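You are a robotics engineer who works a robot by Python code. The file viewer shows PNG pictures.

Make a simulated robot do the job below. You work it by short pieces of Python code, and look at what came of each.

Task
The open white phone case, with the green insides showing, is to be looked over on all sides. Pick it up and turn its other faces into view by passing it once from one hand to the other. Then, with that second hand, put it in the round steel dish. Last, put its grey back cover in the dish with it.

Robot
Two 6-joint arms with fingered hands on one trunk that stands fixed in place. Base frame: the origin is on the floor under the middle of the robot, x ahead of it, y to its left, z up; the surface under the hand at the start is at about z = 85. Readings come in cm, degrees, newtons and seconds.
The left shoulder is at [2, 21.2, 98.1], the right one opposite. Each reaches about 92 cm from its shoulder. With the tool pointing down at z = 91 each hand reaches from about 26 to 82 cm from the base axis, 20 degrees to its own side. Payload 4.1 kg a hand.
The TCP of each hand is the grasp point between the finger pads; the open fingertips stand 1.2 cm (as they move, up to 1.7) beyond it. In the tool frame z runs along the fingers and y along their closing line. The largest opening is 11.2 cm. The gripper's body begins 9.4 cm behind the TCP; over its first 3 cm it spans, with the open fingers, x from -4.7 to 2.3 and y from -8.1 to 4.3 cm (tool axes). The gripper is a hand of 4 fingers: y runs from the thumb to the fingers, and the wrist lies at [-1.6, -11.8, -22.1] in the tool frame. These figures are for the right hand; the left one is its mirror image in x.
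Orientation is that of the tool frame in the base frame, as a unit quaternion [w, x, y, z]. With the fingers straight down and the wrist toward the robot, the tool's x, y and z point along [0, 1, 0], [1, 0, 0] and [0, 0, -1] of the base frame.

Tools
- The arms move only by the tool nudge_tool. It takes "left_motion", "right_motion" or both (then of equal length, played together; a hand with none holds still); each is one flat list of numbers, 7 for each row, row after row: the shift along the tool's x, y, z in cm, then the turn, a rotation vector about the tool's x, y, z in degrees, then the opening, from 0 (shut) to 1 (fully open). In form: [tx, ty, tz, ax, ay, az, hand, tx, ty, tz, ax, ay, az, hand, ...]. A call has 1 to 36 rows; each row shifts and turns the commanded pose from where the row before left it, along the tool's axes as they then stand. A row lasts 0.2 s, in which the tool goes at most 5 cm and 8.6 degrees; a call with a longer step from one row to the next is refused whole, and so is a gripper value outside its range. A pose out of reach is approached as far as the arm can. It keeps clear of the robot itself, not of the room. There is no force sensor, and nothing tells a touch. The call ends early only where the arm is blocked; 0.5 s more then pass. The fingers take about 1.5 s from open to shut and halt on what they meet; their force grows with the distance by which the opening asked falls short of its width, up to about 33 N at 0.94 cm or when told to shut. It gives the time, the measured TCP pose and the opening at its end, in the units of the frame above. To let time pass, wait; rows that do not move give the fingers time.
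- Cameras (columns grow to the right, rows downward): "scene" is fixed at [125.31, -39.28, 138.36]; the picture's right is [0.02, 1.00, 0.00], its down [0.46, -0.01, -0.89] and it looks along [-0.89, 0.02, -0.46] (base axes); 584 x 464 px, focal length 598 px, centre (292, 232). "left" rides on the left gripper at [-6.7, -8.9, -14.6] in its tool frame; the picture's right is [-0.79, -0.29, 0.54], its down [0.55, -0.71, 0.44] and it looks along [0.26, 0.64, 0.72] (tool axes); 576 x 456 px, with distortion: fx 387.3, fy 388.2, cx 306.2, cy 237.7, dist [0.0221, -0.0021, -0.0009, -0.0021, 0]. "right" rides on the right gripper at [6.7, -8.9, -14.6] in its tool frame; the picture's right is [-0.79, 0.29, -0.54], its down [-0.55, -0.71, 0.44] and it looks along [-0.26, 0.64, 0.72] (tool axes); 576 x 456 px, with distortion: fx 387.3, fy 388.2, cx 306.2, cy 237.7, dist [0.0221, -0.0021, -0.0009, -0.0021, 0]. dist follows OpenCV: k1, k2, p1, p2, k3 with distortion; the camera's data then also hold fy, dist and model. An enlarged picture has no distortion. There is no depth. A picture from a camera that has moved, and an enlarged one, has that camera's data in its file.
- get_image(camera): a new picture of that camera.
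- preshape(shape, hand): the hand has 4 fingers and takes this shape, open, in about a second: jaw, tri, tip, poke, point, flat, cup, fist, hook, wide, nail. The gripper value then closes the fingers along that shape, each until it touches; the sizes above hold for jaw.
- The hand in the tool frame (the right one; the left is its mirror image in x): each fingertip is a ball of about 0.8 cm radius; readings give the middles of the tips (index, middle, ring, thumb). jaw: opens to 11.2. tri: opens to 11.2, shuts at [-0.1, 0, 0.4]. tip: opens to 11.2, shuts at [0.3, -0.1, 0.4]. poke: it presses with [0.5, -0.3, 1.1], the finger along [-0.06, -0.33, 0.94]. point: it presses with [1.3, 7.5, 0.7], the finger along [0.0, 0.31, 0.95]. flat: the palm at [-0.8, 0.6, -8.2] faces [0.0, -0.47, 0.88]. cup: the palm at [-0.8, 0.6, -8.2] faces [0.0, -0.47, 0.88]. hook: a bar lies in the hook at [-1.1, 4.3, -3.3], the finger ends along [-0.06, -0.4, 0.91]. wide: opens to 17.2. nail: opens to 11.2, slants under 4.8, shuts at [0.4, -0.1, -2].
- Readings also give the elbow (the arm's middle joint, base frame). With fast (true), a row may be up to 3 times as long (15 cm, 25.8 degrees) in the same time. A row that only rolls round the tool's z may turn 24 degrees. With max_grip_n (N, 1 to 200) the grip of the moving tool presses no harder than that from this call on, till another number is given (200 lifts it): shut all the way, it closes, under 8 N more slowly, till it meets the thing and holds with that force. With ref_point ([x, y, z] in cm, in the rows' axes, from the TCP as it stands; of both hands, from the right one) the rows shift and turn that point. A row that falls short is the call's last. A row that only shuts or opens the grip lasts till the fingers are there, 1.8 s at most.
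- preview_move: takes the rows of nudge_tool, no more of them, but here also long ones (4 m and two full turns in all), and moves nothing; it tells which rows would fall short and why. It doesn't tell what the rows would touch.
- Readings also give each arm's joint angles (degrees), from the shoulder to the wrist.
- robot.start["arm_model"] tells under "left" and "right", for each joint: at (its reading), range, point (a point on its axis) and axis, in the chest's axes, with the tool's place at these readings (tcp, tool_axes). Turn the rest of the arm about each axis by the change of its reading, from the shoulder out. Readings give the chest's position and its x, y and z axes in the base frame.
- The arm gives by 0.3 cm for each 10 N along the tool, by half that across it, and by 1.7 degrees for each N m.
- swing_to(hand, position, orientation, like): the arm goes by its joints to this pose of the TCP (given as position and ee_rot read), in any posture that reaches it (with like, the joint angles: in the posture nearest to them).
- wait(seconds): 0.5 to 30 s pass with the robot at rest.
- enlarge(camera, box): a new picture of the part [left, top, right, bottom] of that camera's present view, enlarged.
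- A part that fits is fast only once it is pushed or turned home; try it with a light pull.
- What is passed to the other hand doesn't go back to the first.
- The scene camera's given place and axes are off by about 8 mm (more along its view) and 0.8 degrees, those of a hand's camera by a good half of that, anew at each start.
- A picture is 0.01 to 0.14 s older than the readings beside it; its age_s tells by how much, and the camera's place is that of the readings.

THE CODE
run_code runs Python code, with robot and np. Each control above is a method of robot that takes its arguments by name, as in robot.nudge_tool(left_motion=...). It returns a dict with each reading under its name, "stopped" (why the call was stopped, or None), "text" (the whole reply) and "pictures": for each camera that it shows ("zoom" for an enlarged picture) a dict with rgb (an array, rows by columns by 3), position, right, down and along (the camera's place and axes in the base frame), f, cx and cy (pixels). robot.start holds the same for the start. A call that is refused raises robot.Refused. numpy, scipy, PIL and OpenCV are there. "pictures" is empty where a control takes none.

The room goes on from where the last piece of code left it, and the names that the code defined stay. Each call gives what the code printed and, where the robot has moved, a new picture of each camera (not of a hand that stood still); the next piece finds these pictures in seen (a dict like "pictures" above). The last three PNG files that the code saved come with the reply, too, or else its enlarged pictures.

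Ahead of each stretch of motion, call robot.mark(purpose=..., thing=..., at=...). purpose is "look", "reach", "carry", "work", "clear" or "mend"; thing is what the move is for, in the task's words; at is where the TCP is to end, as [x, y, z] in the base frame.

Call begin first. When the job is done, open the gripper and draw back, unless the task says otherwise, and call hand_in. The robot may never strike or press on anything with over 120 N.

Request:
begin()

```text
The code runs in /workdir/runs/start0.
time_s: 0.0
left_position: [38.49, -7.88, 120.53]
left_ee_rot: [0.0, 0.863, 0.505, 0.001]
left_width: 11.14
left_shape: jaw
left_fingertips: [[-1.21, 6.28, 0.41], [1.16, 6.48, 0.46], [3.57, 6.39, -0.01], [0.04, -6.41, 0.21]]
left_joint angles: [-60.0, 19.1, 0.0, 83.6, -30.4, 63.5, 35.4]
left_elbow: [9.85, 20.16, 134.51]
right_position: [37.28, -42.37, 118.46]
right_ee_rot: [0.0, 0.863, 0.506, 0.001]
right_width: 11.15
right_shape: jaw
right_fingertips: [[1.18, 6.22, 0.36], [-1.1, 6.4, 0.36], [-3.39, 6.39, -0.05], [-0.06, -6.31, 0.17]]
right_joint angles: [-8.1, -12.0, 0.0, 100.6, -43.2, 64.8, 40.9]
right_elbow: [-2.15, -34.36, 132.65]
chest position: [0.01, 0.02, 98.07]
chest axes: [[1.0, 0.0, 0.0], [0.0, 1.0, 0.0], [0.0, 0.0, 1.0]]
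at 0 s; pictures: scene, right, left
```

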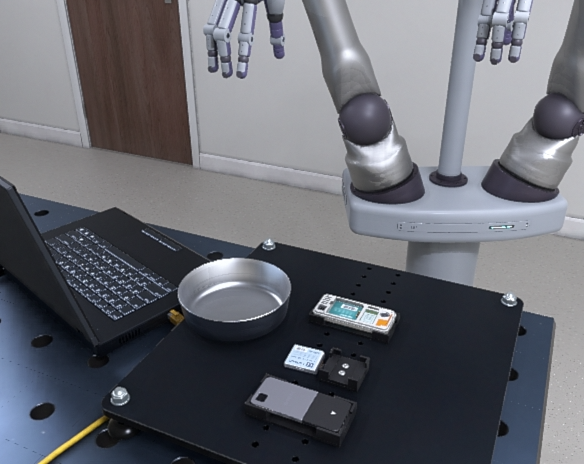

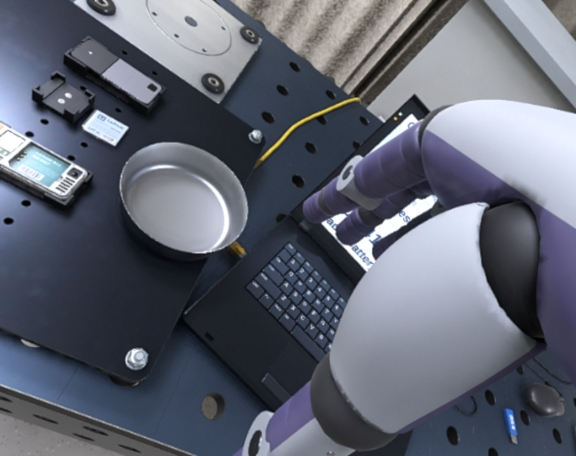

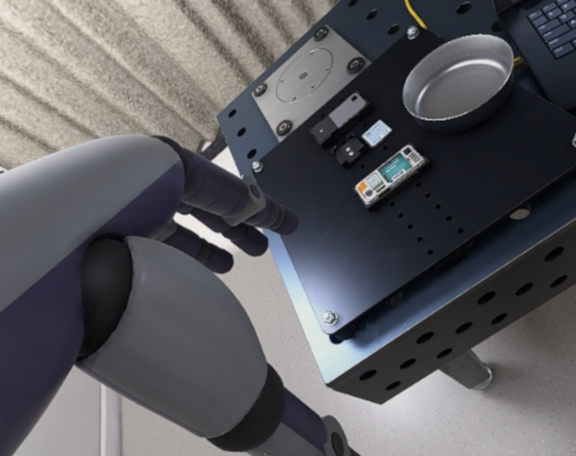

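```python
import json
print({k:(v if k!='pictures' else None) for k,v in robot.start.items() if k!='text'})
for c,p in robot.start['pictures'].items():
    print(c,{k:v for k,v in p.items() if k!='rgb'})
z1=robot.enlarge(camera='scene',box=[290,275,410,355])
z2=robot.enlarge(camera='scene',box=[235,335,380,455])
z3=robot.enlarge(camera='scene',box=[165,240,305,350])
for z in (z1,z2,z3):
    print({k:v for k,v in z['pictures']['zoom'].items() if k!='rgb'}, z['pictures']['zoom']['rgb'].shape)
```

```text
{'stopped': None, 'time_s': 0.0, 'left_position': [38.49, -7.88, 120.53], 'left_ee_rot': [0.0, 0.863, 0.505, 0.001], 'left_width': 11.14, 'left_shape': 'jaw', 'left_fingertips': [[-1.21, 6.28, 0.41], [1.16, 6.48, 0.46], [3.57, 6.39, -0.01], [0.04, -6.41, 0.21]], 'left_joint angles': [-60.0, 19.1, 0.0, 83.6, -30.4, 63.5, 35.4], 'left_elbow': [9.85, 20.16, 134.51], 'right_position': [37.28, -42.37, 118.46], 'right_ee_rot': [0.0, 0.863, 0.506, 0.001], 'right_width': 11.15, 'right_shape': 'jaw', 'right_fingertips': [[1.18, 6.22, 0.36], [-1.1, 6.4, 0.36], [-3.39, 6.39, -0.05], [-0.06, -6.31, 0.17]], 'right_joint angles': [-8.1, -12.0, 0.0, 100.6, -43.2, 64.8, 40.9], 'right_elbow': [-2.15, -34.36, 132.65], 'chest position': [0.01, 0.02, 98.07], 'chest axes': [[1.0, 0.0, 0.0], [0.0, 1.0, 0.0], [0.0, 0.0, 1.0]], 'pictures': None, 'arm_model': {'left': {'at': [-59.95, 19.07, 0.0, 83.63, -30.4, 63.51, 35.39], 'range': [[-129.0, 129.0], [-84.0, 118.0], [0.0, 0.0], [2.0, 147.0], [-164.0, 164.0], [-115.0, 115.0], [-172.0, 172.0]], 'point': [[2.0, 15.66, -15.14], [2.0, 21.19, 0.0], [3.83, 21.85, 11.0], [9.81, 20.17, 36.56], [14.6, 12.93, 40.87], [28.94, -0.62, 44.64], [32.62, -2.68, 39.05]], 'axis': [[0.0, 0.3429, 0.9394], [0.8656, 0.4704, -0.1717], [0.0, 0.0, 0.0], [0.8656, 0.4704, -0.1717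], [-0.4885, 0.8686, -0.0831], [0.8023, 0.4845, 0.3487], [-0.525, 0.2947, 0.7985]], 'slides': [False, False, False, False, False, False, False], 'tcp': [38.45, -7.85, 22.51], 'tool_axes': [[0.4896, 0.872, 0.0001], [0.872, -0.4895, 0.0003], [0.0003, -0.0001, -1.0]]}, 'right': {'at': [-8.08, -11.98, 0.0, 100.56, -43.17, 64.79, 40.89], 'range': [[-129.0, 129.0], [-84.0, 118.0], [0.0, 0.0], [2.0, 147.0], [-164.0, 164.0], [-115.0, 115.0], [-172.0, 172.0]], 'point': [[2.0, -15.66, -15.14], [2.0, -21.19, 0.0], [-0.3, -25.24, 10.15], [-2.13, -34.49, 34.71], [6.67, -34.64, 38.76], [26.11, -38.0, 42.59], [29.78, -40.07, 37.0]], 'axis': [[0.0, 0.3429, -0.9394], [-0.1405, 0.93, 0.3395], [0.0, 0.0, 0.0], [-0.1405, 0.93, 0.3395], [0.9898, 0.1235, 0.0715], [-0.0857, 0.9151, -0.394], [0.5248, -0.2947, -0.7986]], 'slides': [False, False, False, False, False, False, False], 'tcp': [37.22, -42.35, 20.46], 'tool_axes': [[0.4897, 0.8719, 0.0], [0.8719, -0.4897, 0.0001], [0.0001, 0.0, -1.0]]}}}
scene {'position': array([125.31, -39.28, 138.36]), 'right': array([0.02  , 0.9998, 0.    ]), 'down': array([ 0.4619, -0.0092, -0.8869]), 'along': array([-0.8867,  0.0177, -0.462 ]), 'f': 597.6, 'cx': 292.0, 'cy': 232.0, 'age_s': 0.065}
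right {'position': array([ 32.64, -32.15, 133.16]), 'right': array([-0.1392, -0.8308,  0.5388]), 'down': array([-0.8894, -0.1343, -0.437 ]), 'along': array([ 0.4354, -0.5401, -0.7202]), 'f': 387.3, 'cx': 306.2, 'cy': 237.7, 'fy': 388.2, 'dist': array([ 0.0221, -0.0021, -0.0009, -0.0021,  0.    ]), 'model': 'radial', 'age_s': 0.044}
left {'position': array([ 27.41,  -9.31, 135.25]), 'right': array([-0.6373, -0.5513, -0.5385]), 'down': array([-0.3488,  0.8294, -0.4365]), 'along': array([ 0.6872, -0.0903, -0.7208]), 'f': 387.3, 'cx': 306.2, 'cy': 237.7, 'fy': 388.2, 'dist': array([ 0.0221, -0.0021, -0.0009, -0.0021,  0.    ]), 'model': 'radial', 'age_s': 0.051}
{'position': array([125.31, -39.28, 138.36]), 'right': array([0.02  , 0.9998, 0.    ]), 'down': array([ 0.4619, -0.0092, -0.8869]), 'along': array([-0.8867,  0.0177, -0.462 ]), 'f': 2908.2, 'cx': 9.7, 'cy': -171.9, 'age_s': 0.065} (464, 584, 3)
{'position': array([125.31, -39.28, 138.36]), 'right': array([0.02  , 0.9998, 0.    ]), 'down': array([ 0.4619, -0.0092, -0.8869]), 'along': array([-0.8867,  0.0177, -0.462 ]), 'f': 2310.6, 'cx': 232.1, 'cy': -398.3, 'age_s': 0.065} (464, 584, 3)
{'position': array([125.31, -39.28, 138.36]), 'right': array([0.02  , 0.9998, 0.    ]), 'down': array([ 0.4619, -0.0092, -0.8869]), 'along': array([-0.8867,  0.0177, -0.462 ]), 'f': 2492.8, 'cx': 529.8, 'cy': -30.8, 'age_s': 0.065} (464, 584, 3)
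at 0 s; pictures: 002_zoom.png, 003_zoom.png, 004_zoom.png
```

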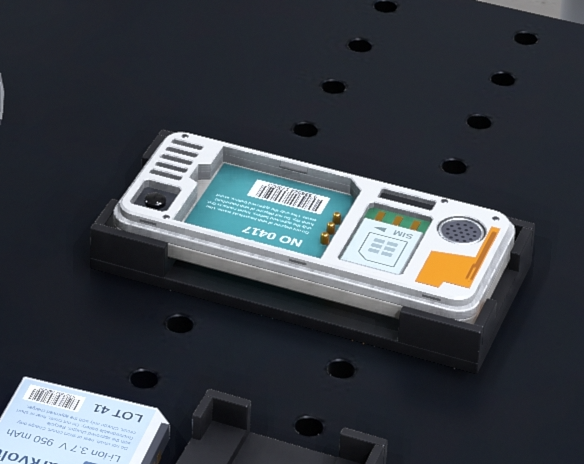

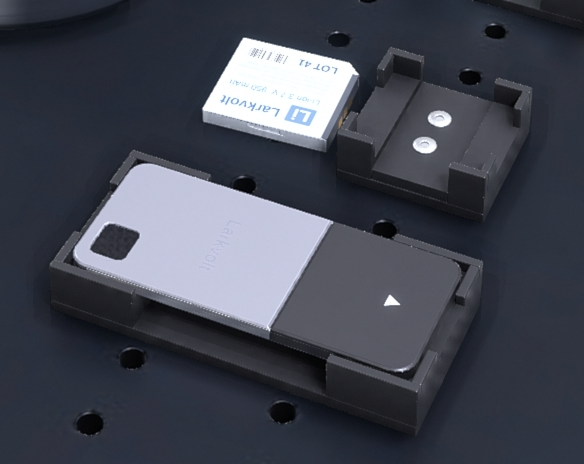

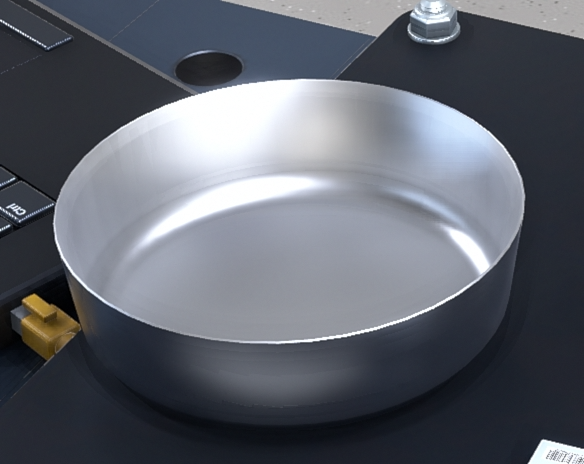

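```python
from PIL import Image
import cv2
Z={}
Z['s_case']=z1['pictures']['zoom'];Z['s_cover']=z2['pictures']['zoom'];Z['s_dish']=z3['pictures']['zoom']
Z['l_case']=robot.enlarge(camera='left',box=[345,130,445,215])['pictures']['zoom']
Z['l_cover']=robot.enlarge(camera='left',box=[298,85,398,170])['pictures']['zoom']
Z['r_cover']=robot.enlarge(camera='right',box=[50,25,175,125])['pictures']['zoom']
```

```text
at 0 s; pictures: 005_zoom.png, 006_zoom.png, 007_zoom.png
```

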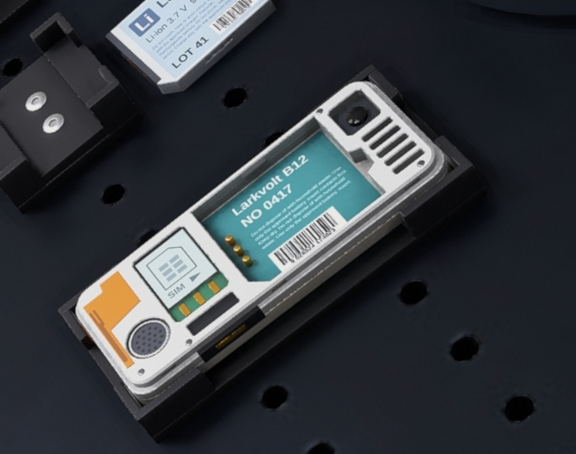

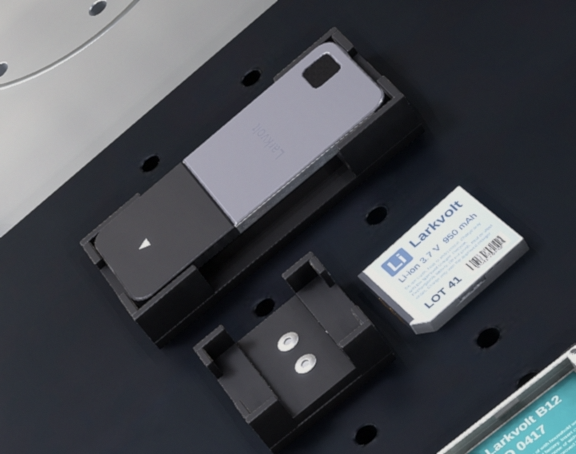

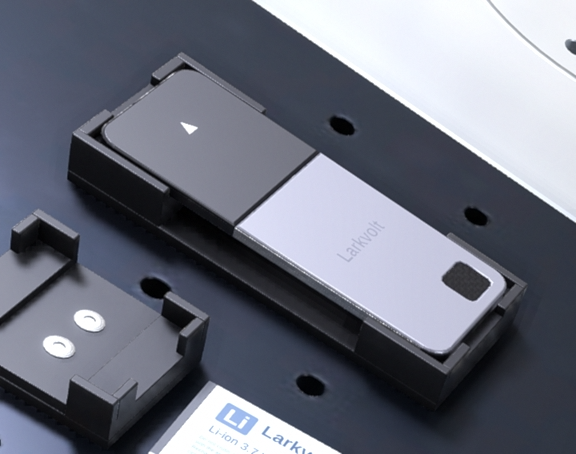

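```python
Z['r_case']=robot.enlarge(camera='right',box=[0,115,120,215])['pictures']['zoom']
Z['r_dish']=robot.enlarge(camera='right',box=[105,130,265,270])['pictures']['zoom']
Z['l_dish']=robot.enlarge(camera='left',box=[390,25,530,140])['pictures']['zoom']
```

```text
at 0 s; pictures: 008_zoom.png, 009_zoom.png, 010_zoom.png
```

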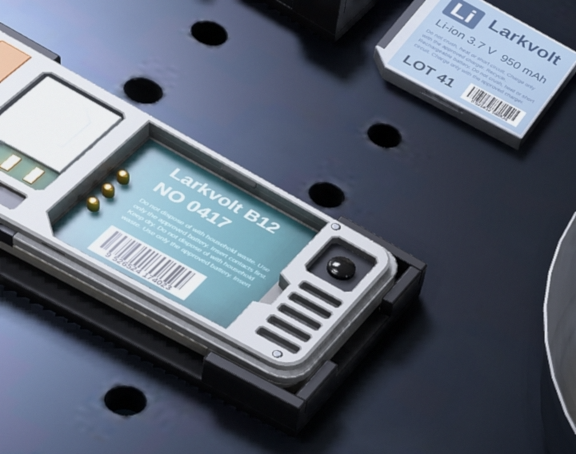

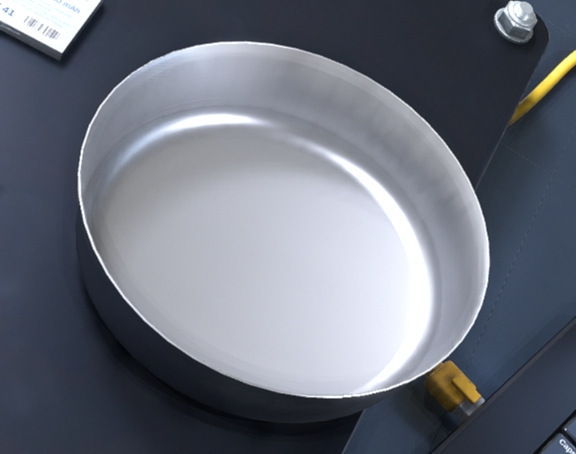

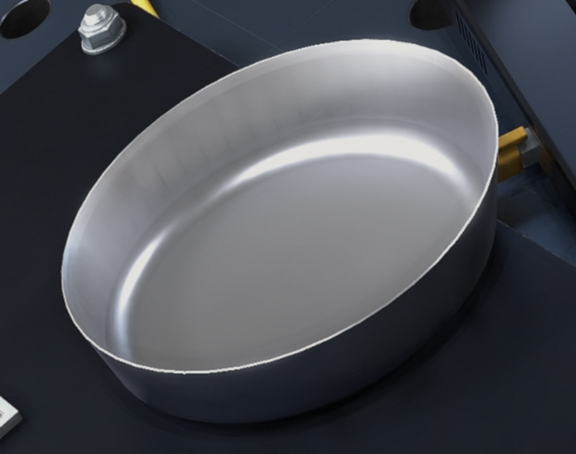

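```python
from scipy.spatial.transform import Rotation as Rot
from scipy.optimize import least_squares
np.set_printoptions(precision=2,suppress=True,linewidth=160)
for c in ('scene','left','right'): Z[c[0]+'_full']=robot.start['pictures'][c]
def ray(p,u,v):
    if 'dist' in p and p['dist'] is not None:
        K=np.array([[p['f'],0,p['cx']],[0,p.get('fy',p['f']),p['cy']],[0,0,1.]])
        x,y=cv2.undistortPoints(np.array([[[u,v]]],float),K,np.array(p['dist']))[0,0]
    else:
        x=(u-p['cx'])/p['f'];y=(v-p['cy'])/p['f']
    d=np.array(p['along'])+x*np.array(p['right'])+y*np.array(p['down'])
    return np.array(p['position'],float),d/np.linalg.norm(d)
def tri(rays):
    A=np.zeros((3,3));b=np.zeros(3)
    for o,d in rays:
        M=np.eye(3)-np.outer(d,d);A+=M;b+=M@o
    X=np.linalg.solve(A,b)
    return X,[float(np.linalg.norm(np.cross(X-o,d))) for o,d in rays]
obs={
'scr_grill':[('s_case',185,135),('l_case',421,162),('r_case',277,353)],
'scr_spk':[('s_case',443,200),('l_case',141,372)],
'scr_cam':[('l_case',321,110),('r_case',336,227)],
'lens':[('s_case',155,201),('l_case',355,116),('r_case',341,268)],
'spk':[('s_case',461,230),('l_case',147,341)],
'pin1':[('s_case',337,215),('l_case',247,262),('r_case',93,203)],
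'pin3':[('s_case',325,238),('l_case',230,240),('r_case',123,176)],
'tri':[('s_cover',392,301),('l_cover',146,243),('r_cover',189,127)],
'win':[('s_cover',115,241),('l_cover',322,71),('r_cover',466,281)],
'ns1':[('s_cover',438,118),('l_cover',306,363),('r_cover',58,346)],
'ns2':[('s_cover',424,145),('l_cover',288,342),('r_cover',89,321)],
'seamA':[('s_cover',332,222),('l_cover',236,226),('r_cover',236,229)],
'seamB':[('s_cover',271,330),('l_cover',184,162),('r_cover',318,152)],
'h1':[('s_cover',132,358),('l_cover',251,77),('r_cover',476,216)],
'h2':[('s_cover',282,412),('l_cover',150,163),('r_cover',342,125)],
'h3':[('s_cover',244,185),('l_cover',376,215),('r_cover',310,385)],
'h4':[('s_cover',385,229),('l_cover',265,307),('r_cover',153,287)],
'h5':[('s_cover',339,39),('l_cover',487,337),('r_case',384,135),('s_case',144,379),('l_case',234,97)],
'h6':[('s_case',179,324),('r_case',326,195)],
'h7':[('s_case',341,368),('r_case',143,90)],
'h8':[('s_case',310,425),('r_case',208,33),('l_case',112,194),('l_cover',366,434)],
'h9':[('s_case',305,129),('l_case',413,292),('r_case',125,401)],
'h10':[('s_case',454,166),('l_case',274,397)],
'h11':[('s_case',333,86),('l_case',463,348)],
'bolt_fr':[('s_full',120,393),('r_dish',517,12),('l_dish',97,14)],
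'bolt_nr':[('s_dish',432,3),('r_full',136,358)],
'bolt_nl':[('s_full',509,297),('l_full',330,318)],
}
for k,v in obs.items():
    X,e=tri([ray(Z[n],u,w) for n,u,w in v]);print(k,X,np.array(e))
```

```text
scr_grill [ 57.59 -32.32  93.05] [0.77 0.78 0.1 ]
scr_spk [ 61.27 -24.98  93.25] [1.44 1.44]
scr_cam [ 62.47 -33.09  91.53] [0.17 0.17]
lens [ 60.4  -33.31  92.77] [0.79 0.8  0.12]
spk [ 62.02 -25.27  92.99] [0.76 0.76]
pin1 [ 60.87 -28.44  92.65] [0.75 0.78 0.07]
pin3 [ 61.81 -28.88  92.59] [0.73 0.74 0.07]
tri [ 79.07 -33.3   92.74] [0.78 0.7  0.09]
win [ 76.75 -40.82  92.7 ] [0.81 0.76 0.09]
ns1 [ 70.64 -31.16  91.89] [0.81 0.74 0.1 ]
ns2 [ 71.82 -31.7   91.85] [0.8  0.75 0.09]
seamA [ 75.94 -34.72  92.64] [0.8  0.76 0.09]
seamB [ 80.   -36.59  92.63] [0.79 0.71 0.09]
h1 [ 80.34 -40.7   92.04] [0.43 0.79 0.4 ]
h2 [ 82.23 -36.77  92.02] [0.44 0.79 0.38]
h3 [ 72.61 -37.11  91.01] [0.81 0.77 0.11]
h4 [ 74.46 -33.05  91.02] [0.8  0.72 0.1 ]
h5 [ 65.88 -33.9   91.1 ] [0.79 0.77 0.14 0.79 0.78]
h6 [ 63.33 -33.19  91.24] [0.38 0.38]
h7 [ 65.23 -29.16  91.24] [0.35 0.35]
h8 [ 67.8  -29.69  91.04] [0.95 0.18 0.57 0.52]
h9 [ 56.21 -29.22  92.28] [0.4  0.81 0.5 ]
h10 [ 58.02 -25.01  92.38] [0.53 0.53]
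h11 [ 54.05 -27.9   92.45] [0.58 0.58]
bolt_fr [ 75.13 -56.59  92.04] [0.69 0.22 0.57]
bolt_nr [ 40.85 -40.83  92.81] [0.54 0.54]
bolt_nl [56.63 -7.33 92.13] [0.46 0.46]
at 0 s; pictures: none, as the robot has not moved
```

```python
camof=lambda n:n[0]
obs.pop('scr_spk',None)
def bundle(obs,planes,extra=None):
    names=list(obs)
    X0=np.array([tri([ray(Z[n],u,w) for n,u,w in obs[k]])[0] for k in names])
    cams=['s','l','r']
    def corr(n,u,w,par):
        p=Z[n];o,d=ray(p,u,w)
        i=cams.index(camof(n));t=par[6*i:6*i+3];r=par[6*i+3:6*i+6]
        B=np.array([p['right'],p['down'],p['along']]).T
        return o+B@t, B@Rot.from_rotvec(np.radians(r)).as_matrix()@np.linalg.solve(B,d)
    def f(x):
        par=x[:18];X=x[18:].reshape(-1,3);R=[]
        for j,k in enumerate(names):
            for n,u,w in obs[k]:
                o,d=corr(n,u,w,par);v=X[j]-o;v/=np.linalg.norm(v)
                s=max(1.2/Z[n]['f'],0.3/500)
                R+=list(np.cross(v,d)/s)
        sig=np.array([.5,.5,.9,.5,.5,.5]+[.28]*6+[.28]*6)
        R+=list(par/sig)
        for pl in planes:
            z=np.array([X[names.index(k),2] for k in pl]);R+=list((z-z.mean())/0.03)
        return np.array(R)
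    r=least_squares(f,np.r_[np.zeros(18),X0.ravel()],loss='soft_l1',f_scale=2)
    par=r.x[:18];X=r.x[18:].reshape(-1,3)
    for j,k in enumerate(names):
        e=[np.linalg.norm(np.cross(X[j]-o,d)) for o,d in [corr(n,u,w,par) for n,u,w in obs[k]]]
        print(k,X[j],np.array(e))
    print(par.reshape(3,6))
    return par,dict(zip(names,X)),corr
par,P,corr=bundle(obs,[['h3','h4','h5','h6','h7','h8'],['bolt_fr','bolt_nr','bolt_nl']])
```

```text
scr_grill [ 58.02 -32.34  91.77] [0.03 0.01 0.01]
scr_cam [ 61.79 -33.13  91.77] [0.01 0.01]
lens [ 60.84 -33.35  91.52] [0.04 0.04 0.02]
spk [ 62.53 -25.18  91.73] [0.06 0.03]
pin1 [ 61.37 -28.4   91.4 ] [0.04 0.03 0.01]
pin3 [ 62.31 -28.85  91.36] [0.02 0.01 0.02]
tri [ 79.62 -33.34  91.69] [0.02 0.02 0.04]
win [ 77.2  -40.96  91.62] [0.04 0.05 0.03]
ns1 [ 71.18 -31.16  90.74] [0.07 0.01 0.05]
ns2 [ 72.36 -31.72  90.72] [0.05 0.02 0.03]
seamA [ 76.46 -34.78  91.55] [0.04 0.03 0.02]
seamB [ 80.52 -36.68  91.57] [0.02 0.03 0.04]
h1 [ 80.84 -40.76  90.94] [0.31 0.02 0.54]
h2 [ 82.76 -36.77  90.95] [0.29 0.02 0.53]
h3 [ 73.1  -37.2   89.86] [0.04 0.03 0.01]
h4 [ 75.01 -33.09  89.88] [0.04 0.02 0.05]
h5 [ 66.34 -33.94  89.87] [0.03 0.02 0.02 0.03 0.03]
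h6 [ 64.05 -32.87  89.86] [0.03 0.02]
h7 [ 65.99 -28.77  89.88] [0.02 0.01]
h8 [ 68.25 -29.84  89.89] [0.02 0.03 0.03 0.03]
h9 [ 56.64 -29.19  90.94] [0.41 0.05 0.48]
h10 [ 58.48 -25.05  91.02] [0.3  0.08]
h11 [ 54.4  -27.97  91.04] [0.26 0.07]
bolt_fr [ 75.41 -56.96  90.91] [0.14 0.07 0.12]
bolt_nr [ 41.1  -40.78  90.91] [0.03 0.18]
bolt_nl [57.28 -6.99 90.9 ] [0.16 0.13]
[[ 0.42 -0.22 -0.62 -1.22  0.1  -0.3 ]
 [ 0.32 -0.01 -0.15 -0.01  0.22  0.25]
 [-0.08 -0.22  0.13 -0.5  -0.04 -0.13]]
at 0 s; pictures: none, as the robot has not moved
```

```python
for k in ['h1','h2','h9','h10','h11']: obs.pop(k,None)
par,P,corr=bundle(obs,[['h3','h4','h5','h6','h7','h8'],['bolt_fr','bolt_nr','bolt_nl']])
def onz(n,u,v,z):
    o,d=corr(n,u,v,par);return o+d*(z-o[2])/d[2]
def proj(n,X,par_=None):
    par_=par if par_ is None else par_
    p=Z[n];i='slr'.index(n[0]);t=par_[6*i:6*i+3];r=par_[6*i+3:6*i+6]
    B=np.array([p['right'],p['down'],p['along']]).T
    v=Rot.from_rotvec(np.radians(r)).as_matrix().T@np.linalg.solve(B,(np.array(X)-np.array(p['position'])-B@t).T)
    return np.array([p['cx']+p['f']*v[0]/v[2],p['cy']+p['f']*v[1]/v[2]]).T
def ortho(n,c,ax,z,w=16,h=9,s=60):
    ax=np.array([ax[0],ax[1],0.]);ax/=np.linalg.norm(ax);ay=np.cross(ax,[0,0,1])
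    U,V=np.meshgrid((np.arange(w*s)-w*s/2)/s,(np.arange(h*s)-h*s/2)/s)
    X=np.array([c[0],c[1],z])+U[...,None]*ax+V[...,None]*ay
    uv=proj(n,X.reshape(-1,3)).reshape(h*s,w*s,2).astype(np.float32)
    im=cv2.remap(Z[n]['rgb'],uv[...,0],uv[...,1],cv2.INTER_LINEAR)
    im=(255*(im/255.)**0.6).astype(np.uint8)
    for k in range(-w//2,w//2+1):
        x=int(w*s/2+k*s);cv2.line(im,(x,0),(x,8),(255,0,0),1);cv2.putText(im,str(k),(x-5,22),0,0.4,(255,0,0))
        for m in range(-h//2,h//2+1):
            cv2.circle(im,(x,int(h*s/2+m*s)),1,(255,0,0),-1)
    return im
a=P['h7']-P['h6'];print(np.degrees(np.arctan2(a[1],a[0])))
a=P['h4']-P['h3'];print(np.degrees(np.arctan2(a[1],a[0])))
ax=a/np.linalg.norm(a)
Image.fromarray(np.vstack([ortho(n,[61.8,-29],ax,P['scr_grill'][2],h=8) for n in ('s_case','l_case')])).save('o1.png')
Image.fromarray(np.vstack([ortho(n,[78.3,-36.5],ax,P['tri'][2],h=8) for n in ('s_cover','l_cover','r_cover')])).save('o2.png')
```

```text
scr_grill [ 58.07 -32.28  92.03] [0.02 0.01 0.  ]
scr_cam [ 61.84 -33.08  92.03] [0.01 0.01]
lens [ 60.89 -33.29  91.78] [0.01 0.03 0.02]
spk [ 62.58 -25.15  91.97] [0.03 0.01]
pin1 [ 61.43 -28.36  91.65] [0.01 0.02 0.02]
pin3 [ 62.37 -28.81  91.61] [0.03 0.02 0.01]
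tri [ 79.7  -33.29  91.94] [0.01 0.02 0.02]
win [ 77.27 -40.88  91.87] [0.01 0.04 0.04]
ns1 [ 71.24 -31.12  90.99] [0.04 0.01 0.04]
ns2 [ 72.43 -31.67  90.96] [0.02 0.01 0.01]
seamA [ 76.54 -34.73  91.8 ] [0.01 0.03 0.02]
seamB [ 80.59 -36.62  91.82] [0.   0.03 0.03]
h3 [ 73.16 -37.14  90.12] [0.   0.02 0.02]
h4 [ 75.08 -33.03  90.13] [0.01 0.02 0.03]
h5 [ 66.39 -33.88  90.13] [0.01 0.01 0.03 0.01 0.01]
h6 [ 64.11 -32.81  90.12] [0.02 0.01]
h7 [ 66.06 -28.72  90.14] [0.02 0.01]
h8 [ 68.31 -29.8   90.14] [0.02 0.01 0.03 0.03]
bolt_fr [ 75.44 -56.84  91.2 ] [0.21 0.04 0.09]
bolt_nr [ 41.15 -40.63  91.21] [0.03 0.16]
bolt_nl [57.32 -7.   91.2 ] [0.23 0.18]
[[ 0.46  0.02 -0.55 -0.94  0.16 -0.26]
 [ 0.35 -0.12 -0.2  -0.02  0.04  0.2 ]
 [-0.16 -0.21  0.07 -0.33  0.05  0.04]]
64.47512639587369
64.92211100920932
at 0 s; pictures: o1.png, o2.png
```

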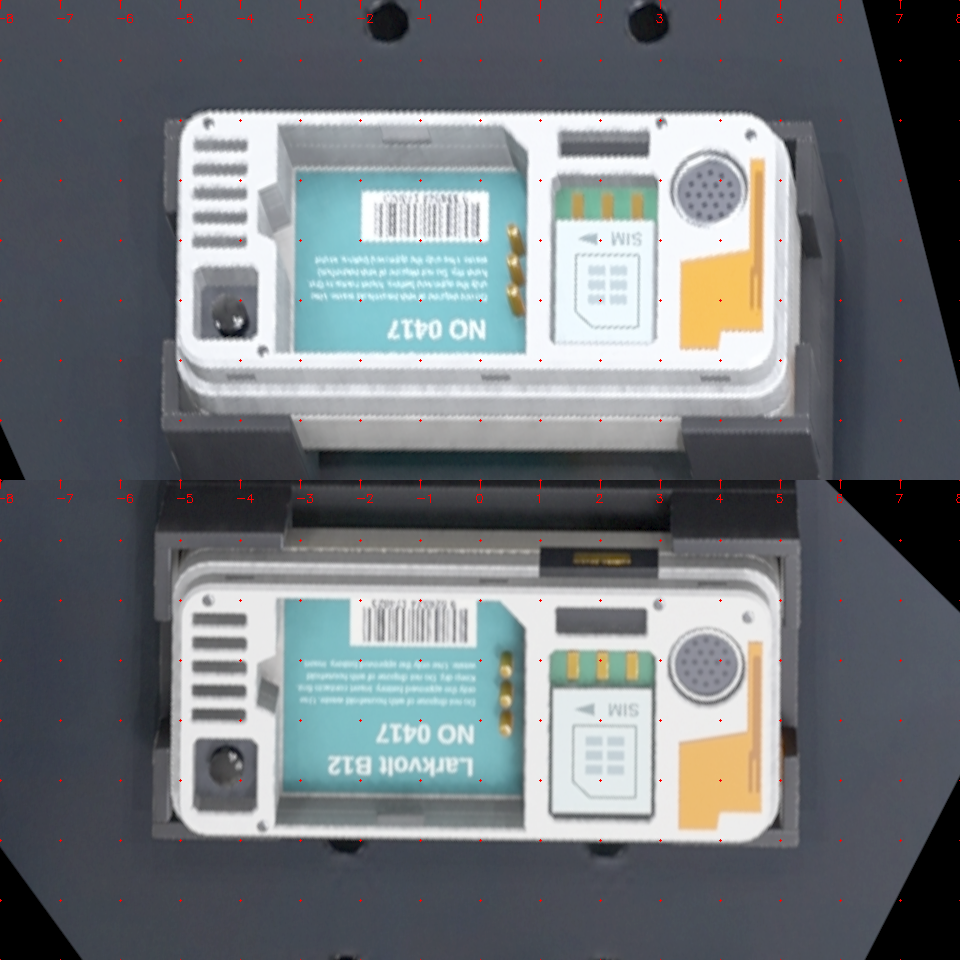

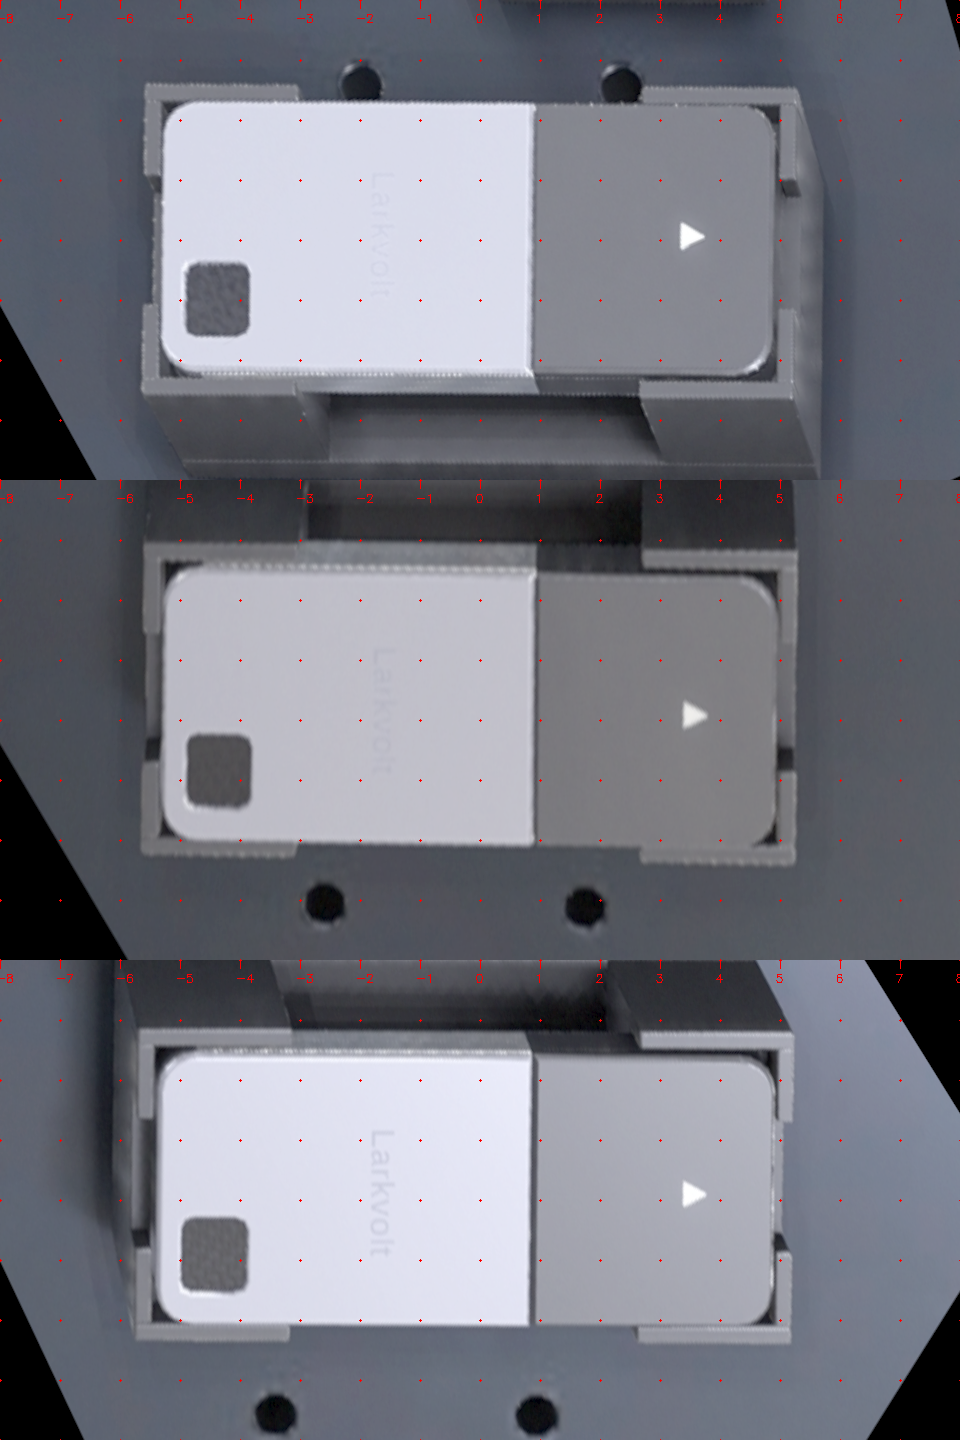

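```python
rim={'s_dish':[(54,222),(300,79),(524,205),(270,343),(120,311),(440,305),(150,107),(450,110)],
'r_dish':[(79,175),(240,42),(489,260),(330,397),(140,315),(400,103),(130,75),(440,366)],
'l_dish':[(62,272),(370,39),(498,135),(190,373),(400,293),(200,87),(100,345),(470,70)]}
def fr(x):
    R=[]
    for n,pts in rim.items():
        for u,v in pts:
            X=onz(n,u,v,x[2]);R.append(np.hypot(X[0]-x[0],X[1]-x[1])-x[3])
    return R
r=least_squares(fr,[62,-45,94,7]);print(r.x,np.array(r.fun));dish=r.x
AM=robot.start['arm_model'];CH=np.array([0,0,98.07])
def fk(h,q,full=False):
    m=AM[h];R=np.eye(3);t=np.zeros(3);pts=[];axs=[]
    for i in range(7):
        p=np.array(m['point'][i]);a=np.array(m['axis'][i])
        pts.append(R@p+t+CH);axs.append(R@a)
        if i==2: continue
        Ri=Rot.from_rotvec(a/np.linalg.norm(a)*np.radians(q[i]-m['at'][i])).as_matrix()
        t=R@(p-Ri@p)+t;R=R@Ri
    T=R@np.array(m['tcp'])+t+CH;RT=R@np.array(m['tool_axes']).T
    return (T,RT,np.array(pts)) if full else (T,RT)
IDX=[0,1,3,4,5,6]
def ik(h,p,R,q0):
    m=AM[h];lo=np.array([m['range'][i][0] for i in IDX]);hi=np.array([m['range'][i][1] for i in IDX])
    def f(x):
        q=np.zeros(7);q[IDX]=x;T,RT=fk(h,q)
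        return np.r_[T-p,20*Rot.from_matrix(RT@R.T).as_rotvec()]
    r=least_squares(f,np.clip(np.array(q0,float)[IDX],lo+.1,hi-.1),bounds=(lo,hi),max_nfev=60)
    q=np.zeros(7);q[IDX]=r.x
    return q,np.linalg.norm(r.fun)
def qR(q): return Rot.from_quat([q[1],q[2],q[3],q[0]]).as_matrix()
def Rq(R):
    q=Rot.from_matrix(R).as_quat();return [float(q[3]),float(q[0]),float(q[1]),float(q[2])]
def rot(axis,deg):
    a=np.array(axis,float);return Rot.from_rotvec(a/np.linalg.norm(a)*np.radians(deg)).as_matrix()
S=robot.start
ang=np.radians(64.8);AX=np.array([np.cos(ang),np.sin(ang),0]);AY=np.cross(AX,[0,0,1.])
R0=np.array([AX,AY,[0,0,-1.]]).T
case_c=np.array([61.67,-29.0,91.4]);cover_c=np.array([78.14,-36.65,91.7])
for phi in (0,3,6,9):
  for th in (0,8,16):
    R=R0@rot([1,0,0],-phi)@rot([0,1,0],-th)
    q,e=ik('left',case_c+AX*1.0+[0,0,.7],R,S['left_joint angles']);print('L',phi,th,R[:,2],q,round(e,2))
for phi in (0,3,6,9):
  for th in (-8,0,8):
    R=R0@rot([1,0,0],-phi)@rot([0,1,0],-th)
    q,e=ik('right',cover_c+[0,0,.7],R,S['right_joint angles']);print('R',phi,th,R[:,2],q,round(e,2))
```

```text
[ 59.34 -44.92  94.25   7.47] [-0.09  0.01  0.03  0.03  0.01  0.03  0.15 -0.06 -0.01  0.02  0.12  0.   -0.01 -0.06  0.01  0.17  0.01 -0.16 -0.09  0.06 -0.01  0.09 -0.09 -0.13]
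L 0 0 [ 0.  0. -1.] [-47.    83.86   0.    19.96 -30.6   55.75  28.54] 0.84
L 0 8 [-0.06 -0.13 -0.99] [-44.9   83.39   0.    18.14 -21.99  54.93  25.9 ] 0.41
L 0 16 [-0.12 -0.25 -0.96] [-42.58  83.29   0.    16.08 -13.05  54.52  22.97] 0.01
L 3 0 [ 0.05 -0.02 -1.  ] [-47.12  84.02   0.    20.25 -31.9   54.45  29.4 ] 0.04
L 3 8 [-0.01 -0.15 -0.99] [-44.87  76.8    0.    34.85 -26.78  43.81  31.72] 0.0
L 3 16 [-0.07 -0.27 -0.96] [-42.62  74.1    0.    39.14 -17.69  38.34  28.17] 0.0
L 6 0 [ 0.09 -0.04 -0.99] [-46.74  74.74   0.    44.22 -42.39  40.11  42.66] 0.0
L 6 8 [ 0.03 -0.17 -0.98] [-44.67  71.99   0.    48.3  -34.66  33.7   40.12] 0.0
L 6 16 [-0.03 -0.29 -0.96] [-42.57  70.49   0.    49.6  -23.12  29.16  33.3 ] 0.0
L 9 0 [ 0.14 -0.07 -0.99] [-46.14  70.97   0.    55.45 -53.6   32.71  54.5 ] 0.0
L 9 8 [ 0.08 -0.19 -0.98] [-44.08  68.8    0.    58.53 -46.33  25.74  51.71] 0.0
L 9 16 [ 0.02 -0.31 -0.95] [-42.25  67.78   0.    58.71 -32.47  20.76  42.11] 0.0
R 0 -8 [ 0.06  0.13 -0.99] [  2.5   66.72   0.    19.56 -28.58  54.92  26.87] 0.38
R 0 0 [ 0.  0. -1.] [  0.49  67.44   0.    21.3  -37.79  56.08  29.67] 0.78
R 0 8 [-0.06 -0.13 -0.99] [ -1.24  68.53   0.    22.64 -46.42  57.71  31.87] 1.22
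R 3 -8 [ 0.11  0.1  -0.99] [  2.68  59.8    0.    37.15 -34.57  43.78  34.46] 0.0
R 3 0 [ 0.05 -0.02 -1.  ] [  0.47  66.28   0.    24.77 -39.95  53.33  31.95] 0.0
R 3 8 [-0.01 -0.15 -0.99] [ -1.32  68.78   0.    22.91 -48.07  56.66  33.27] 0.43
R 6 -8 [ 0.15  0.08 -0.98] [  3.12  55.1    0.    50.34 -43.53  34.43  44.16] 0.0
R 6 0 [ 0.09 -0.04 -0.99] [  1.08  58.     0.    46.29 -50.99  41.2   45.96] 0.0
R 6 8 [ 0.03 -0.17 -0.98] [ -0.93  62.59   0.    38.79 -55.76  49.03  44.  ] 0.0
R 9 -8 [ 0.2   0.06 -0.98] [  3.96  52.     0.    60.12 -55.6   27.35  56.29] 0.0
R 9 0 [ 0.14 -0.07 -0.99] [  1.86  54.41   0.    56.81 -61.96  34.86  57.71] 0.0
R 9 8 [ 0.08 -0.19 -0.98] [ -0.22  57.91   0.    51.61 -65.95  42.72  56.15] 0.0
at 0 s; pictures: none, as the robot has not moved
```

```python
robot.mark(purpose='reach',thing='open white phone case',at=[62.1,-28.1,92.2])
r=robot.preshape(shape='tri',hand='left');print(r['text'])
z=robot.enlarge(camera='scene',box=[450,0,560,85])
z=robot.enlarge(camera='scene',box=[190,0,300,85])
```

```text
time_s: 0.9
left_position: [38.49, -7.88, 120.53]
left_ee_rot: [0.0, 0.863, 0.505, 0.001]
left_width: 11.18
left_shape: tri
left_fingertips: [[-1.21, 6.28, 0.41], [1.16, 6.48, 0.46], [2.83, -1.81, -3.67], [0.04, -6.41, 0.21]]
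left_joint angles: [-60.0, 19.1, 0.0, 83.6, -30.4, 63.5, 35.4]
left_elbow: [9.85, 20.16, 134.51]
right_position: [37.28, -42.37, 118.46]
right_ee_rot: [0.0, 0.863, 0.506, 0.001]
right_width: 11.15
right_shape: jaw
right_fingertips: [[1.18, 6.22, 0.36], [-1.1, 6.4, 0.36], [-3.39, 6.39, -0.05], [-0.06, -6.31, 0.17]]
right_joint angles: [-8.1, -12.0, 0.0, 100.6, -43.2, 64.8, 40.9]
right_elbow: [-2.15, -34.36, 132.65]
chest position: [0.01, 0.02, 98.07]
chest axes: [[1.0, 0.0, 0.0], [0.0, 1.0, 0.0], [0.0, 0.0, 1.0]]
at 1 s; pictures: scene, 012_zoom.png, 013_zoom.png
```

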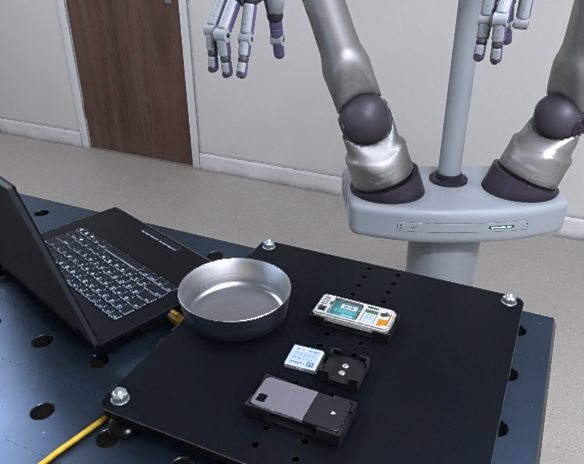

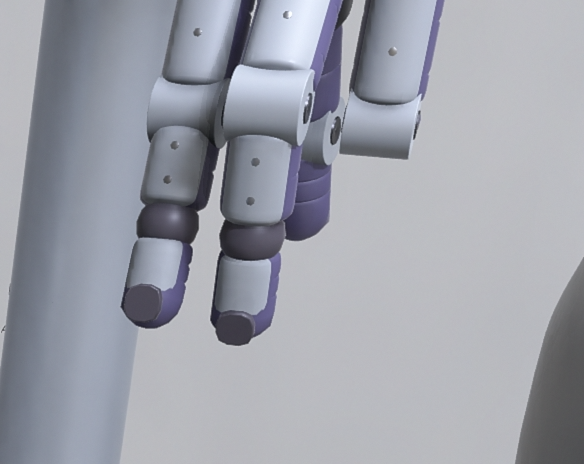

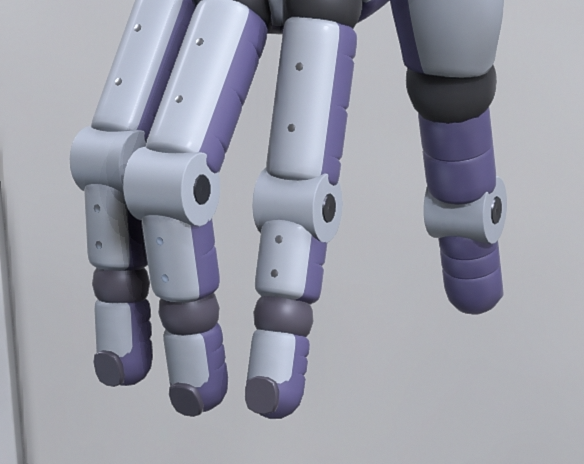

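```python
import time
def jac_ik(h,p,R,q0,it=25):
    m=AM[h];lo=np.array([r_[0] for r_ in m['range']]);hi=np.array([r_[1] for r_ in m['range']])
    q=np.array(q0,float)
    for _ in range(it):
        T,RT,pts,axs=fk2(h,q)
        e=np.r_[p-T,20*cv2.Rodrigues(R@RT.T)[0].ravel()]
        if np.linalg.norm(e)<0.02: break
        J=np.array([np.r_[np.cross(axs[i],T-pts[i]),20*axs[i]] for i in IDX]).T
        dq=np.linalg.solve(J.T@J+0.5*np.eye(6),J.T@e)
        s=min(1,0.3/np.abs(dq).max())
        q[IDX]+=np.degrees(dq*s);q=np.clip(q,lo,hi)
    return q,np.linalg.norm(e)
AMn={h:{k:np.array(v,float) for k,v in AM[h].items()} for h in AM}
def fk2(h,q):
    m=AMn[h];R=np.eye(3);t=np.zeros(3);pts=[];axs=[]
    for i in range(7):
        p=m['point'][i];a=m['axis'][i]
        pts.append(R@p+t+CH);axs.append(R@a)
        if i==2: continue
        Ri=cv2.Rodrigues(a*np.radians(q[i]-m['at'][i]))[0]
        t=R@(p-Ri@p)+t;R=R@Ri
    return R@m['tcp']+t+CH,R@m['tool_axes'].T,pts,axs
def slerp(Ra,Rb,s): return Rot.from_rotvec(s*Rot.from_matrix(Rb@Ra.T).as_rotvec()).as_matrix()@Ra
def track(h,pa,Ra,pb,Rb,q0,n=8):
    Q=[np.array(q0,float)];E=0
    for s in np.linspace(0,1,n+1)[1:]:
        q,e=jac_ik(h,pa+(pb-pa)*s,slerp(Ra,Rb,s),Q[-1]);Q.append(q);E=max(E,e)
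        if E>1: break
    return np.array(Q),E
RLp=R0@rot([1,0,0],-4);pLp=case_c+AX*1.0+[0,0,8]
pLp=pLp+np.array([-3,2,0])
qLp,e=ik('left',pLp,RLp,S['left_joint angles']);print(qLp,e)
pR0=np.array(S['right_position']);RR0=qR(S['right_ee_rot']);qR0=np.array(S['right_joint angles'])
res=[];t0=time.time()
for pos in ([45,-10,112],[52,-12,108]):
 pos=np.array(pos,float)
 for az in (-70,-90,-110):
  for el in (-20,0,20):
   c=np.array([np.cos(np.radians(az))*np.cos(np.radians(el)),np.sin(np.radians(az))*np.cos(np.radians(el)),np.sin(np.radians(el))])
   b0=np.cross([0,0,1.],c);b0/=np.linalg.norm(b0)
   for roll in (-90,-60,-30,0,30,60,90):
    b=rot(c,roll)@b0;a=np.cross(b,c);RL=np.array([a,b,c]).T
    QL,EL=track('left',pLp,RLp,pos,RL,qLp,6)
    if EL>0.3: continue
    for opt in 'AB':
        RR=np.array([-a,b,-c]).T if opt=='A' else np.array([a,-b,-c]).T
        QR,ER=track('right',pR0,RR0,pos-4*a,RR,qR0,6)
        if ER>0.3: continue
        cl=np.abs(np.diff(QL,axis=0)).sum();cr=np.abs(np.diff(QR,axis=0)).sum()
        res.append((cl+2*cr,opt,pos,az,el,roll,b,QL[-1],QR[-1],np.abs(QL[:,5]).min(),np.abs(QR[:,5]).min()))
print(time.time()-t0,len(res))
res.sort(key=lambda r:r[0])
for opt in 'AB':
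    for r in [r for r in res if r[1]==opt][:10]: print(round(r[0]),*r[1:9],round(r[9]),round(r[10]))
```

```text
[-49.23  66.24   0.    46.92 -37.33  47.52  38.43] 1.626897479096257e-10
6.557858943939209 93
594 A [ 52. -12. 108.] -110 20 -60 [ 0.37 -0.45 -0.81] [-15.41  45.61   0.    74.06  65.56  64.44  41.85] [-15.34  14.58   0.    96.34   1.34  39.07 100.38] 48 39
602 A [ 52. -12. 108.] -90 20 -60 [ 0.5  -0.3  -0.81] [-16.9   36.39   0.    94.74  85.67  42.7   25.83] [-10.56  22.99   0.    78.74  14.69  58.36  72.88] 40 58
607 A [ 52. -12. 108.] -90 0 -60 [ 0.5   0.   -0.87] [-27.26  31.14   0.    90.93  45.33  31.37  64.43] [ 0.13 25.16  0.   79.74 40.89 60.92 54.97] 31 61
608 A [ 52. -12. 108.] -110 0 -60 [ 0.47 -0.17 -0.87] [-22.46  40.81   0.    71.14  42.09  58.58  57.45] [-3.34 14.72  0.   98.24 42.73 35.74 62.79] 48 36
618 A [ 45. -10. 112.] -110 0 -60 [ 0.47 -0.17 -0.87] [-25.13  27.97   0.    85.94  42.81  55.48  58.04] [-10.76   2.59   0.   108.96  36.37  32.44  73.84] 48 32
620 A [ 45. -10. 112.] -110 20 -60 [ 0.37 -0.45 -0.81] [-16.87  32.82   0.    90.23  67.64  61.95  38.93] [-23.65   3.76   0.   105.85  -5.04  40.63 112.44] 48 41
629 A [ 45. -10. 112.] -90 0 -60 [ 0.5   0.   -0.87] [-31.59  18.81   0.   102.84  42.56  29.12  70.28] [-4.68 12.99  0.   92.51 40.28 57.43 58.63] 29 57
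635 A [ 45. -10. 112.] -90 20 -60 [ 0.5  -0.3  -0.81] [-18.91  24.01   0.   107.89  87.77  41.16  24.8 ] [-17.19  11.69   0.    90.18  12.05  56.71  80.32] 37 57
645 A [ 52. -12. 108.] -110 20 -30 [ 0.76 -0.46 -0.47] [-12.19  45.05   0.    86.09  89.65  58.76  -5.25] [-16.85   8.34   0.   112.55  -0.59  11.16  79.14] 41 11
662 A [ 52. -12. 108.] -90 -20 -60 [ 0.5   0.3  -0.81] [-36.41  30.91   0.    87.77   4.1   37.42 101.54] [ 8.94 30.44  0.   82.26 63.59 68.83 39.74] 37 65
895 B [ 52. -12. 108.] -110 0 90 [ 0. -0.  1.] [ -11.74   67.69    0.     76.47  -83.15 -107.32   44.75] [ -5.17  12.14   0.   102.54  37.49  50.83  91.47] 10 51
904 B [ 45. -10. 112.] -110 -20 90 [-0.12 -0.32  0.94] [-11.35  46.18   0.    96.3  -97.33 -93.18  43.93] [  2.15   4.85   0.   117.7   66.38  55.55  63.58] 11 56
924 B [ 52. -12. 108.] -110 -20 90 [-0.12 -0.32  0.94] [-10.52  60.8    0.    73.48 -97.39 -94.78  52.01] [  6.75  17.62   0.   106.7   65.9   58.35  59.8 ] 12 58
948 B [ 45. -10. 112.] -110 0 90 [ 0. -0.  1.] [ -12.43   53.62    0.    100.45  -85.7  -107.92   34.36] [-12.95   0.     0.   111.97  34.34  48.83 101.12] 9 49
954 B [ 45. -10. 112.] -110 0 60 [ 0.47 -0.17  0.87] [-13.54  45.95   0.   115.72 -73.1  -96.42  53.53] [ -7.44   8.37   0.    96.41  39.97  74.44 121.89] 10 65
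956 B [ 52. -12. 108.] -110 0 60 [ 0.47 -0.17  0.87] [-12.28  58.24   0.    96.57 -73.62 -94.9   60.26] [ -1.95  20.29   0.    85.44  39.71  77.1  117.07] 11 65
957 B [ 52. -12. 108.] -110 20 60 [0.57 0.11 0.81] [ -16.43   67.22    0.     95.07  -60.03 -111.94   61.24] [-12.56  21.83   0.    77.19  20.72  82.2  139.29] 11 65
1026 B [ 52. -12. 108.] -90 -20 90 [ 0.   -0.34  0.94] [-12.04  47.64   0.   101.99 -81.11 -81.29  30.02] [ 8.08 27.7   0.   87.64 53.14 80.98 64.96] 1 65
1095 B [ 52. -12. 108.] -110 -20 60 [ 0.37 -0.45  0.81] [-11.2   52.86   0.    65.99  87.76  78.34 -88.53] [ 7.61 24.12  0.   91.45 58.29 80.63 93.5 ] 17 65
1102 B [ 45. -10. 112.] -110 -20 60 [ 0.37 -0.45  0.81] [-12.    39.78   0.    84.8   89.4   77.51 -94.38] [  4.11  11.7    0.   104.07  59.53  77.82  94.98] 15 65
at 1 s; pictures: none, as the robot has not moved
```

```python
last=r
def pose(h,r=None):
    r=r or last
    return np.array(r[h+'_position'],float),qR(r[h+'_ee_rot'])
def ease(n):
    t=np.arange(1,n+1)/n
    a=min(0.3,2.5/n)
    v=1/(1-a)
    return np.where(t<a,v*t*t/(2*a),np.where(t>1-a,1-v*(1-t)**2/(2*a),v*(t-a/2)))
def bez(P,s):
    P=[np.array(p,float) for p in P]
    while len(P)>1: P=[a+(b-a)*s for a,b in zip(P,P[1:])]
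    return P[0]
def mkpath(P,Ra,Rb,oa,ob,n,rs=(0,1),os=(0,1)):
    out=[]
    for s in ease(n):
        u=np.clip((s-rs[0])/(rs[1]-rs[0]),0,1);w=np.clip((s-os[0])/(os[1]-os[0]),0,1)
        out.append((bez(P,s),slerp(Ra,Rb,u),oa+(ob-oa)*w))
    return out
def rows(p,R,path,chk=True):
    L=[]
    for p2,R2,o in path:
        d=R.T@(p2-p);w=np.degrees(Rot.from_matrix(R.T@R2).as_rotvec())
        if chk: assert np.linalg.norm(d)<4.99 and np.linalg.norm(w)<8.55,(d,w)
        L+=[float(x) for x in (*d,*w,o)];p,R=p2,R2
    return L
def show(r,hs=('left','right')):
    print('t',r['time_s'],'stopped',r['stopped'])
    for h in hs:
        print(h,r[h+'_position'],r[h+'_ee_rot'],'w',r[h+'_width'],r[h+'_fingertips'],r[h+'_joint angles'])
CMD={h:pose(h) for h in ('left','right')}
def go(left=None,right=None,**kw):
    global last
    a={}
    if left: a['left_motion']=rows(*CMD['left'],left)
    if right: a['right_motion']=rows(*CMD['right'],right)
    last=robot.nudge_tool(**a,**kw)
    if left: CMD['left']=left[-1][:2]
    if right: CMD['right']=right[-1][:2]
    show(last,[h for h,x in (('left',left),('right',right)) if x])
    for h,x in (('left',left),('right',right)):
        if x:
            p,R=pose(h);print(' err',p-CMD[h][0],np.degrees(Rot.from_matrix(R@CMD[h][1].T).as_rotvec()))
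    return last
def prev(left=None,right=None):
    a={}
    if left: a['left_motion']=rows(*CMD['left'],left)
    if right: a['right_motion']=rows(*CMD['right'],right)
    print(robot.preview_move(**a)['text'])
RLp=R0@rot([1,0,0],-3.5)
pg=case_c+AX*1.1+[0,0,.8];pre=pg-RLp[:,2]*4.5
p,R=CMD['left']
path=mkpath([p,pre+[-4,4,12],pre],R,RLp,1,0.52,13,os=(0,0.8))
prev(left=path+[(pg,RLp,0.52)])
```

```text
Traceback (most recent call last):
  File "code10", line 32, in <module>
    CMD={h:pose(h) for h in ('left','right')}
           ~~~~^^^
  File "code10", line 5, in pose
    return np.array(r[h+'_position'],float),qR(r[h+'_ee_rot'])
                    ~^^^^^^^^^^^^^^^
TypeError: tuple indices must be integers or slices, not str
at 1 s; pictures: none, as the robot has not moved
```

```python
last=robot.start
CMD={h:pose(h) for h in ('left','right')}
def go(left=None,right=None,**kw):
    global last
    a={}
    if left: a['left_motion']=rows(*CMD['left'],left)
    if right: a['right_motion']=rows(*CMD['right'],right)
    last=robot.nudge_tool(**a,**kw)
    if left: CMD['left']=left[-1][:2]
    if right: CMD['right']=right[-1][:2]
    show(last,[h for h,x in (('left',left),('right',right)) if x])
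    for h,x in (('left',left),('right',right)):
        if x:
            p,R=pose(h);print(' err',p-CMD[h][0],np.degrees(Rot.from_matrix(R@CMD[h][1].T).as_rotvec()))
    return last
def prev(left=None,right=None):
    a={}
    if left: a['left_motion']=rows(*CMD['left'],left)
    if right: a['right_motion']=rows(*CMD['right'],right)
    print(robot.preview_move(**a)['text'])
RLp=R0@rot([1,0,0],-3.5)
pg=case_c+AX*1.1+[0,0,.8];pre=pg-RLp[:,2]*4.5
p,R=CMD['left']
path=mkpath([p,pre+[-7,6,12],pre],R,RLp,1,0.52,13,os=(0,0.8))
prev(left=path+[(pg,RLp,0.52)])
print(pre,pg)
```

```text
left hand would fall short: row 12 (row 12: the arm is stretched; short by 1.0 cm and 0.0 degrees; another posture of the arm reaches the last pose)
left fingertips at the last pose, as now bent (base frame): [[67.3, -31.8, 92.2], [68.3, -29.7, 92.2], [61.4, -24.7, 95.7], [56.3, -25.3, 91.6]]
[ 61.89 -27.89  96.69] [ 62.14 -28.    92.2 ]
at 1 s; pictures: scene
```

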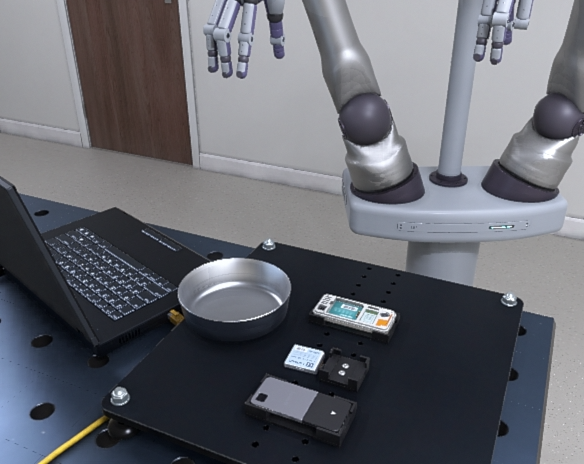

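```python
def prev1(h,p,R):
    t=robot.preview_move(**{h+'_motion':rows(*CMD[h],[(p,R,0.5)],chk=False)})['text'];return t.split('\n')[0]
for phi,th,dz in [(3.5,0,0),(3.5,0,1.5),(5,0,1.5),(4,4,1.5),(5,4,1.5),(5,4,4.5),(8,4,4.5)]:
    R=R0@rot([1,0,0],-phi)@rot([0,1,0],-th);p=pg+[0,0,dz]
    q,e=ik('left',p,R,qLp);print(phi,th,dz,q,round(e,2),prev1('left',p,R))
```

```text
3.5 0 0 [-46.99  80.63   0.    28.3  -34.1   50.14  32.63] 0.0 every row is in reach
3.5 0 1.5 [-47.41  82.8    0.    20.24 -31.93  54.99  29.14] 0.15 every row is in reach
5 0 1.5 [-47.28  77.37   0.    33.86 -36.48  47.18  35.43] 0.0 every row is in reach
4 4 1.5 [-46.27  77.58   0.    31.42 -30.63  47.58  32.18] 0.0 every row is in reach
5 4 1.5 [-46.2   75.09   0.    37.93 -33.44  43.28  35.56] 0.0 every row is in reach
5 4 4.5 [-47.09  80.32   0.    19.44 -28.    55.02  27.63] 0.06 every row is in reach
8 4 4.5 [-46.83  71.11   0.    43.05 -37.02  40.22  39.01] 0.0 every row is in reach
at 1 s; pictures: scene
```

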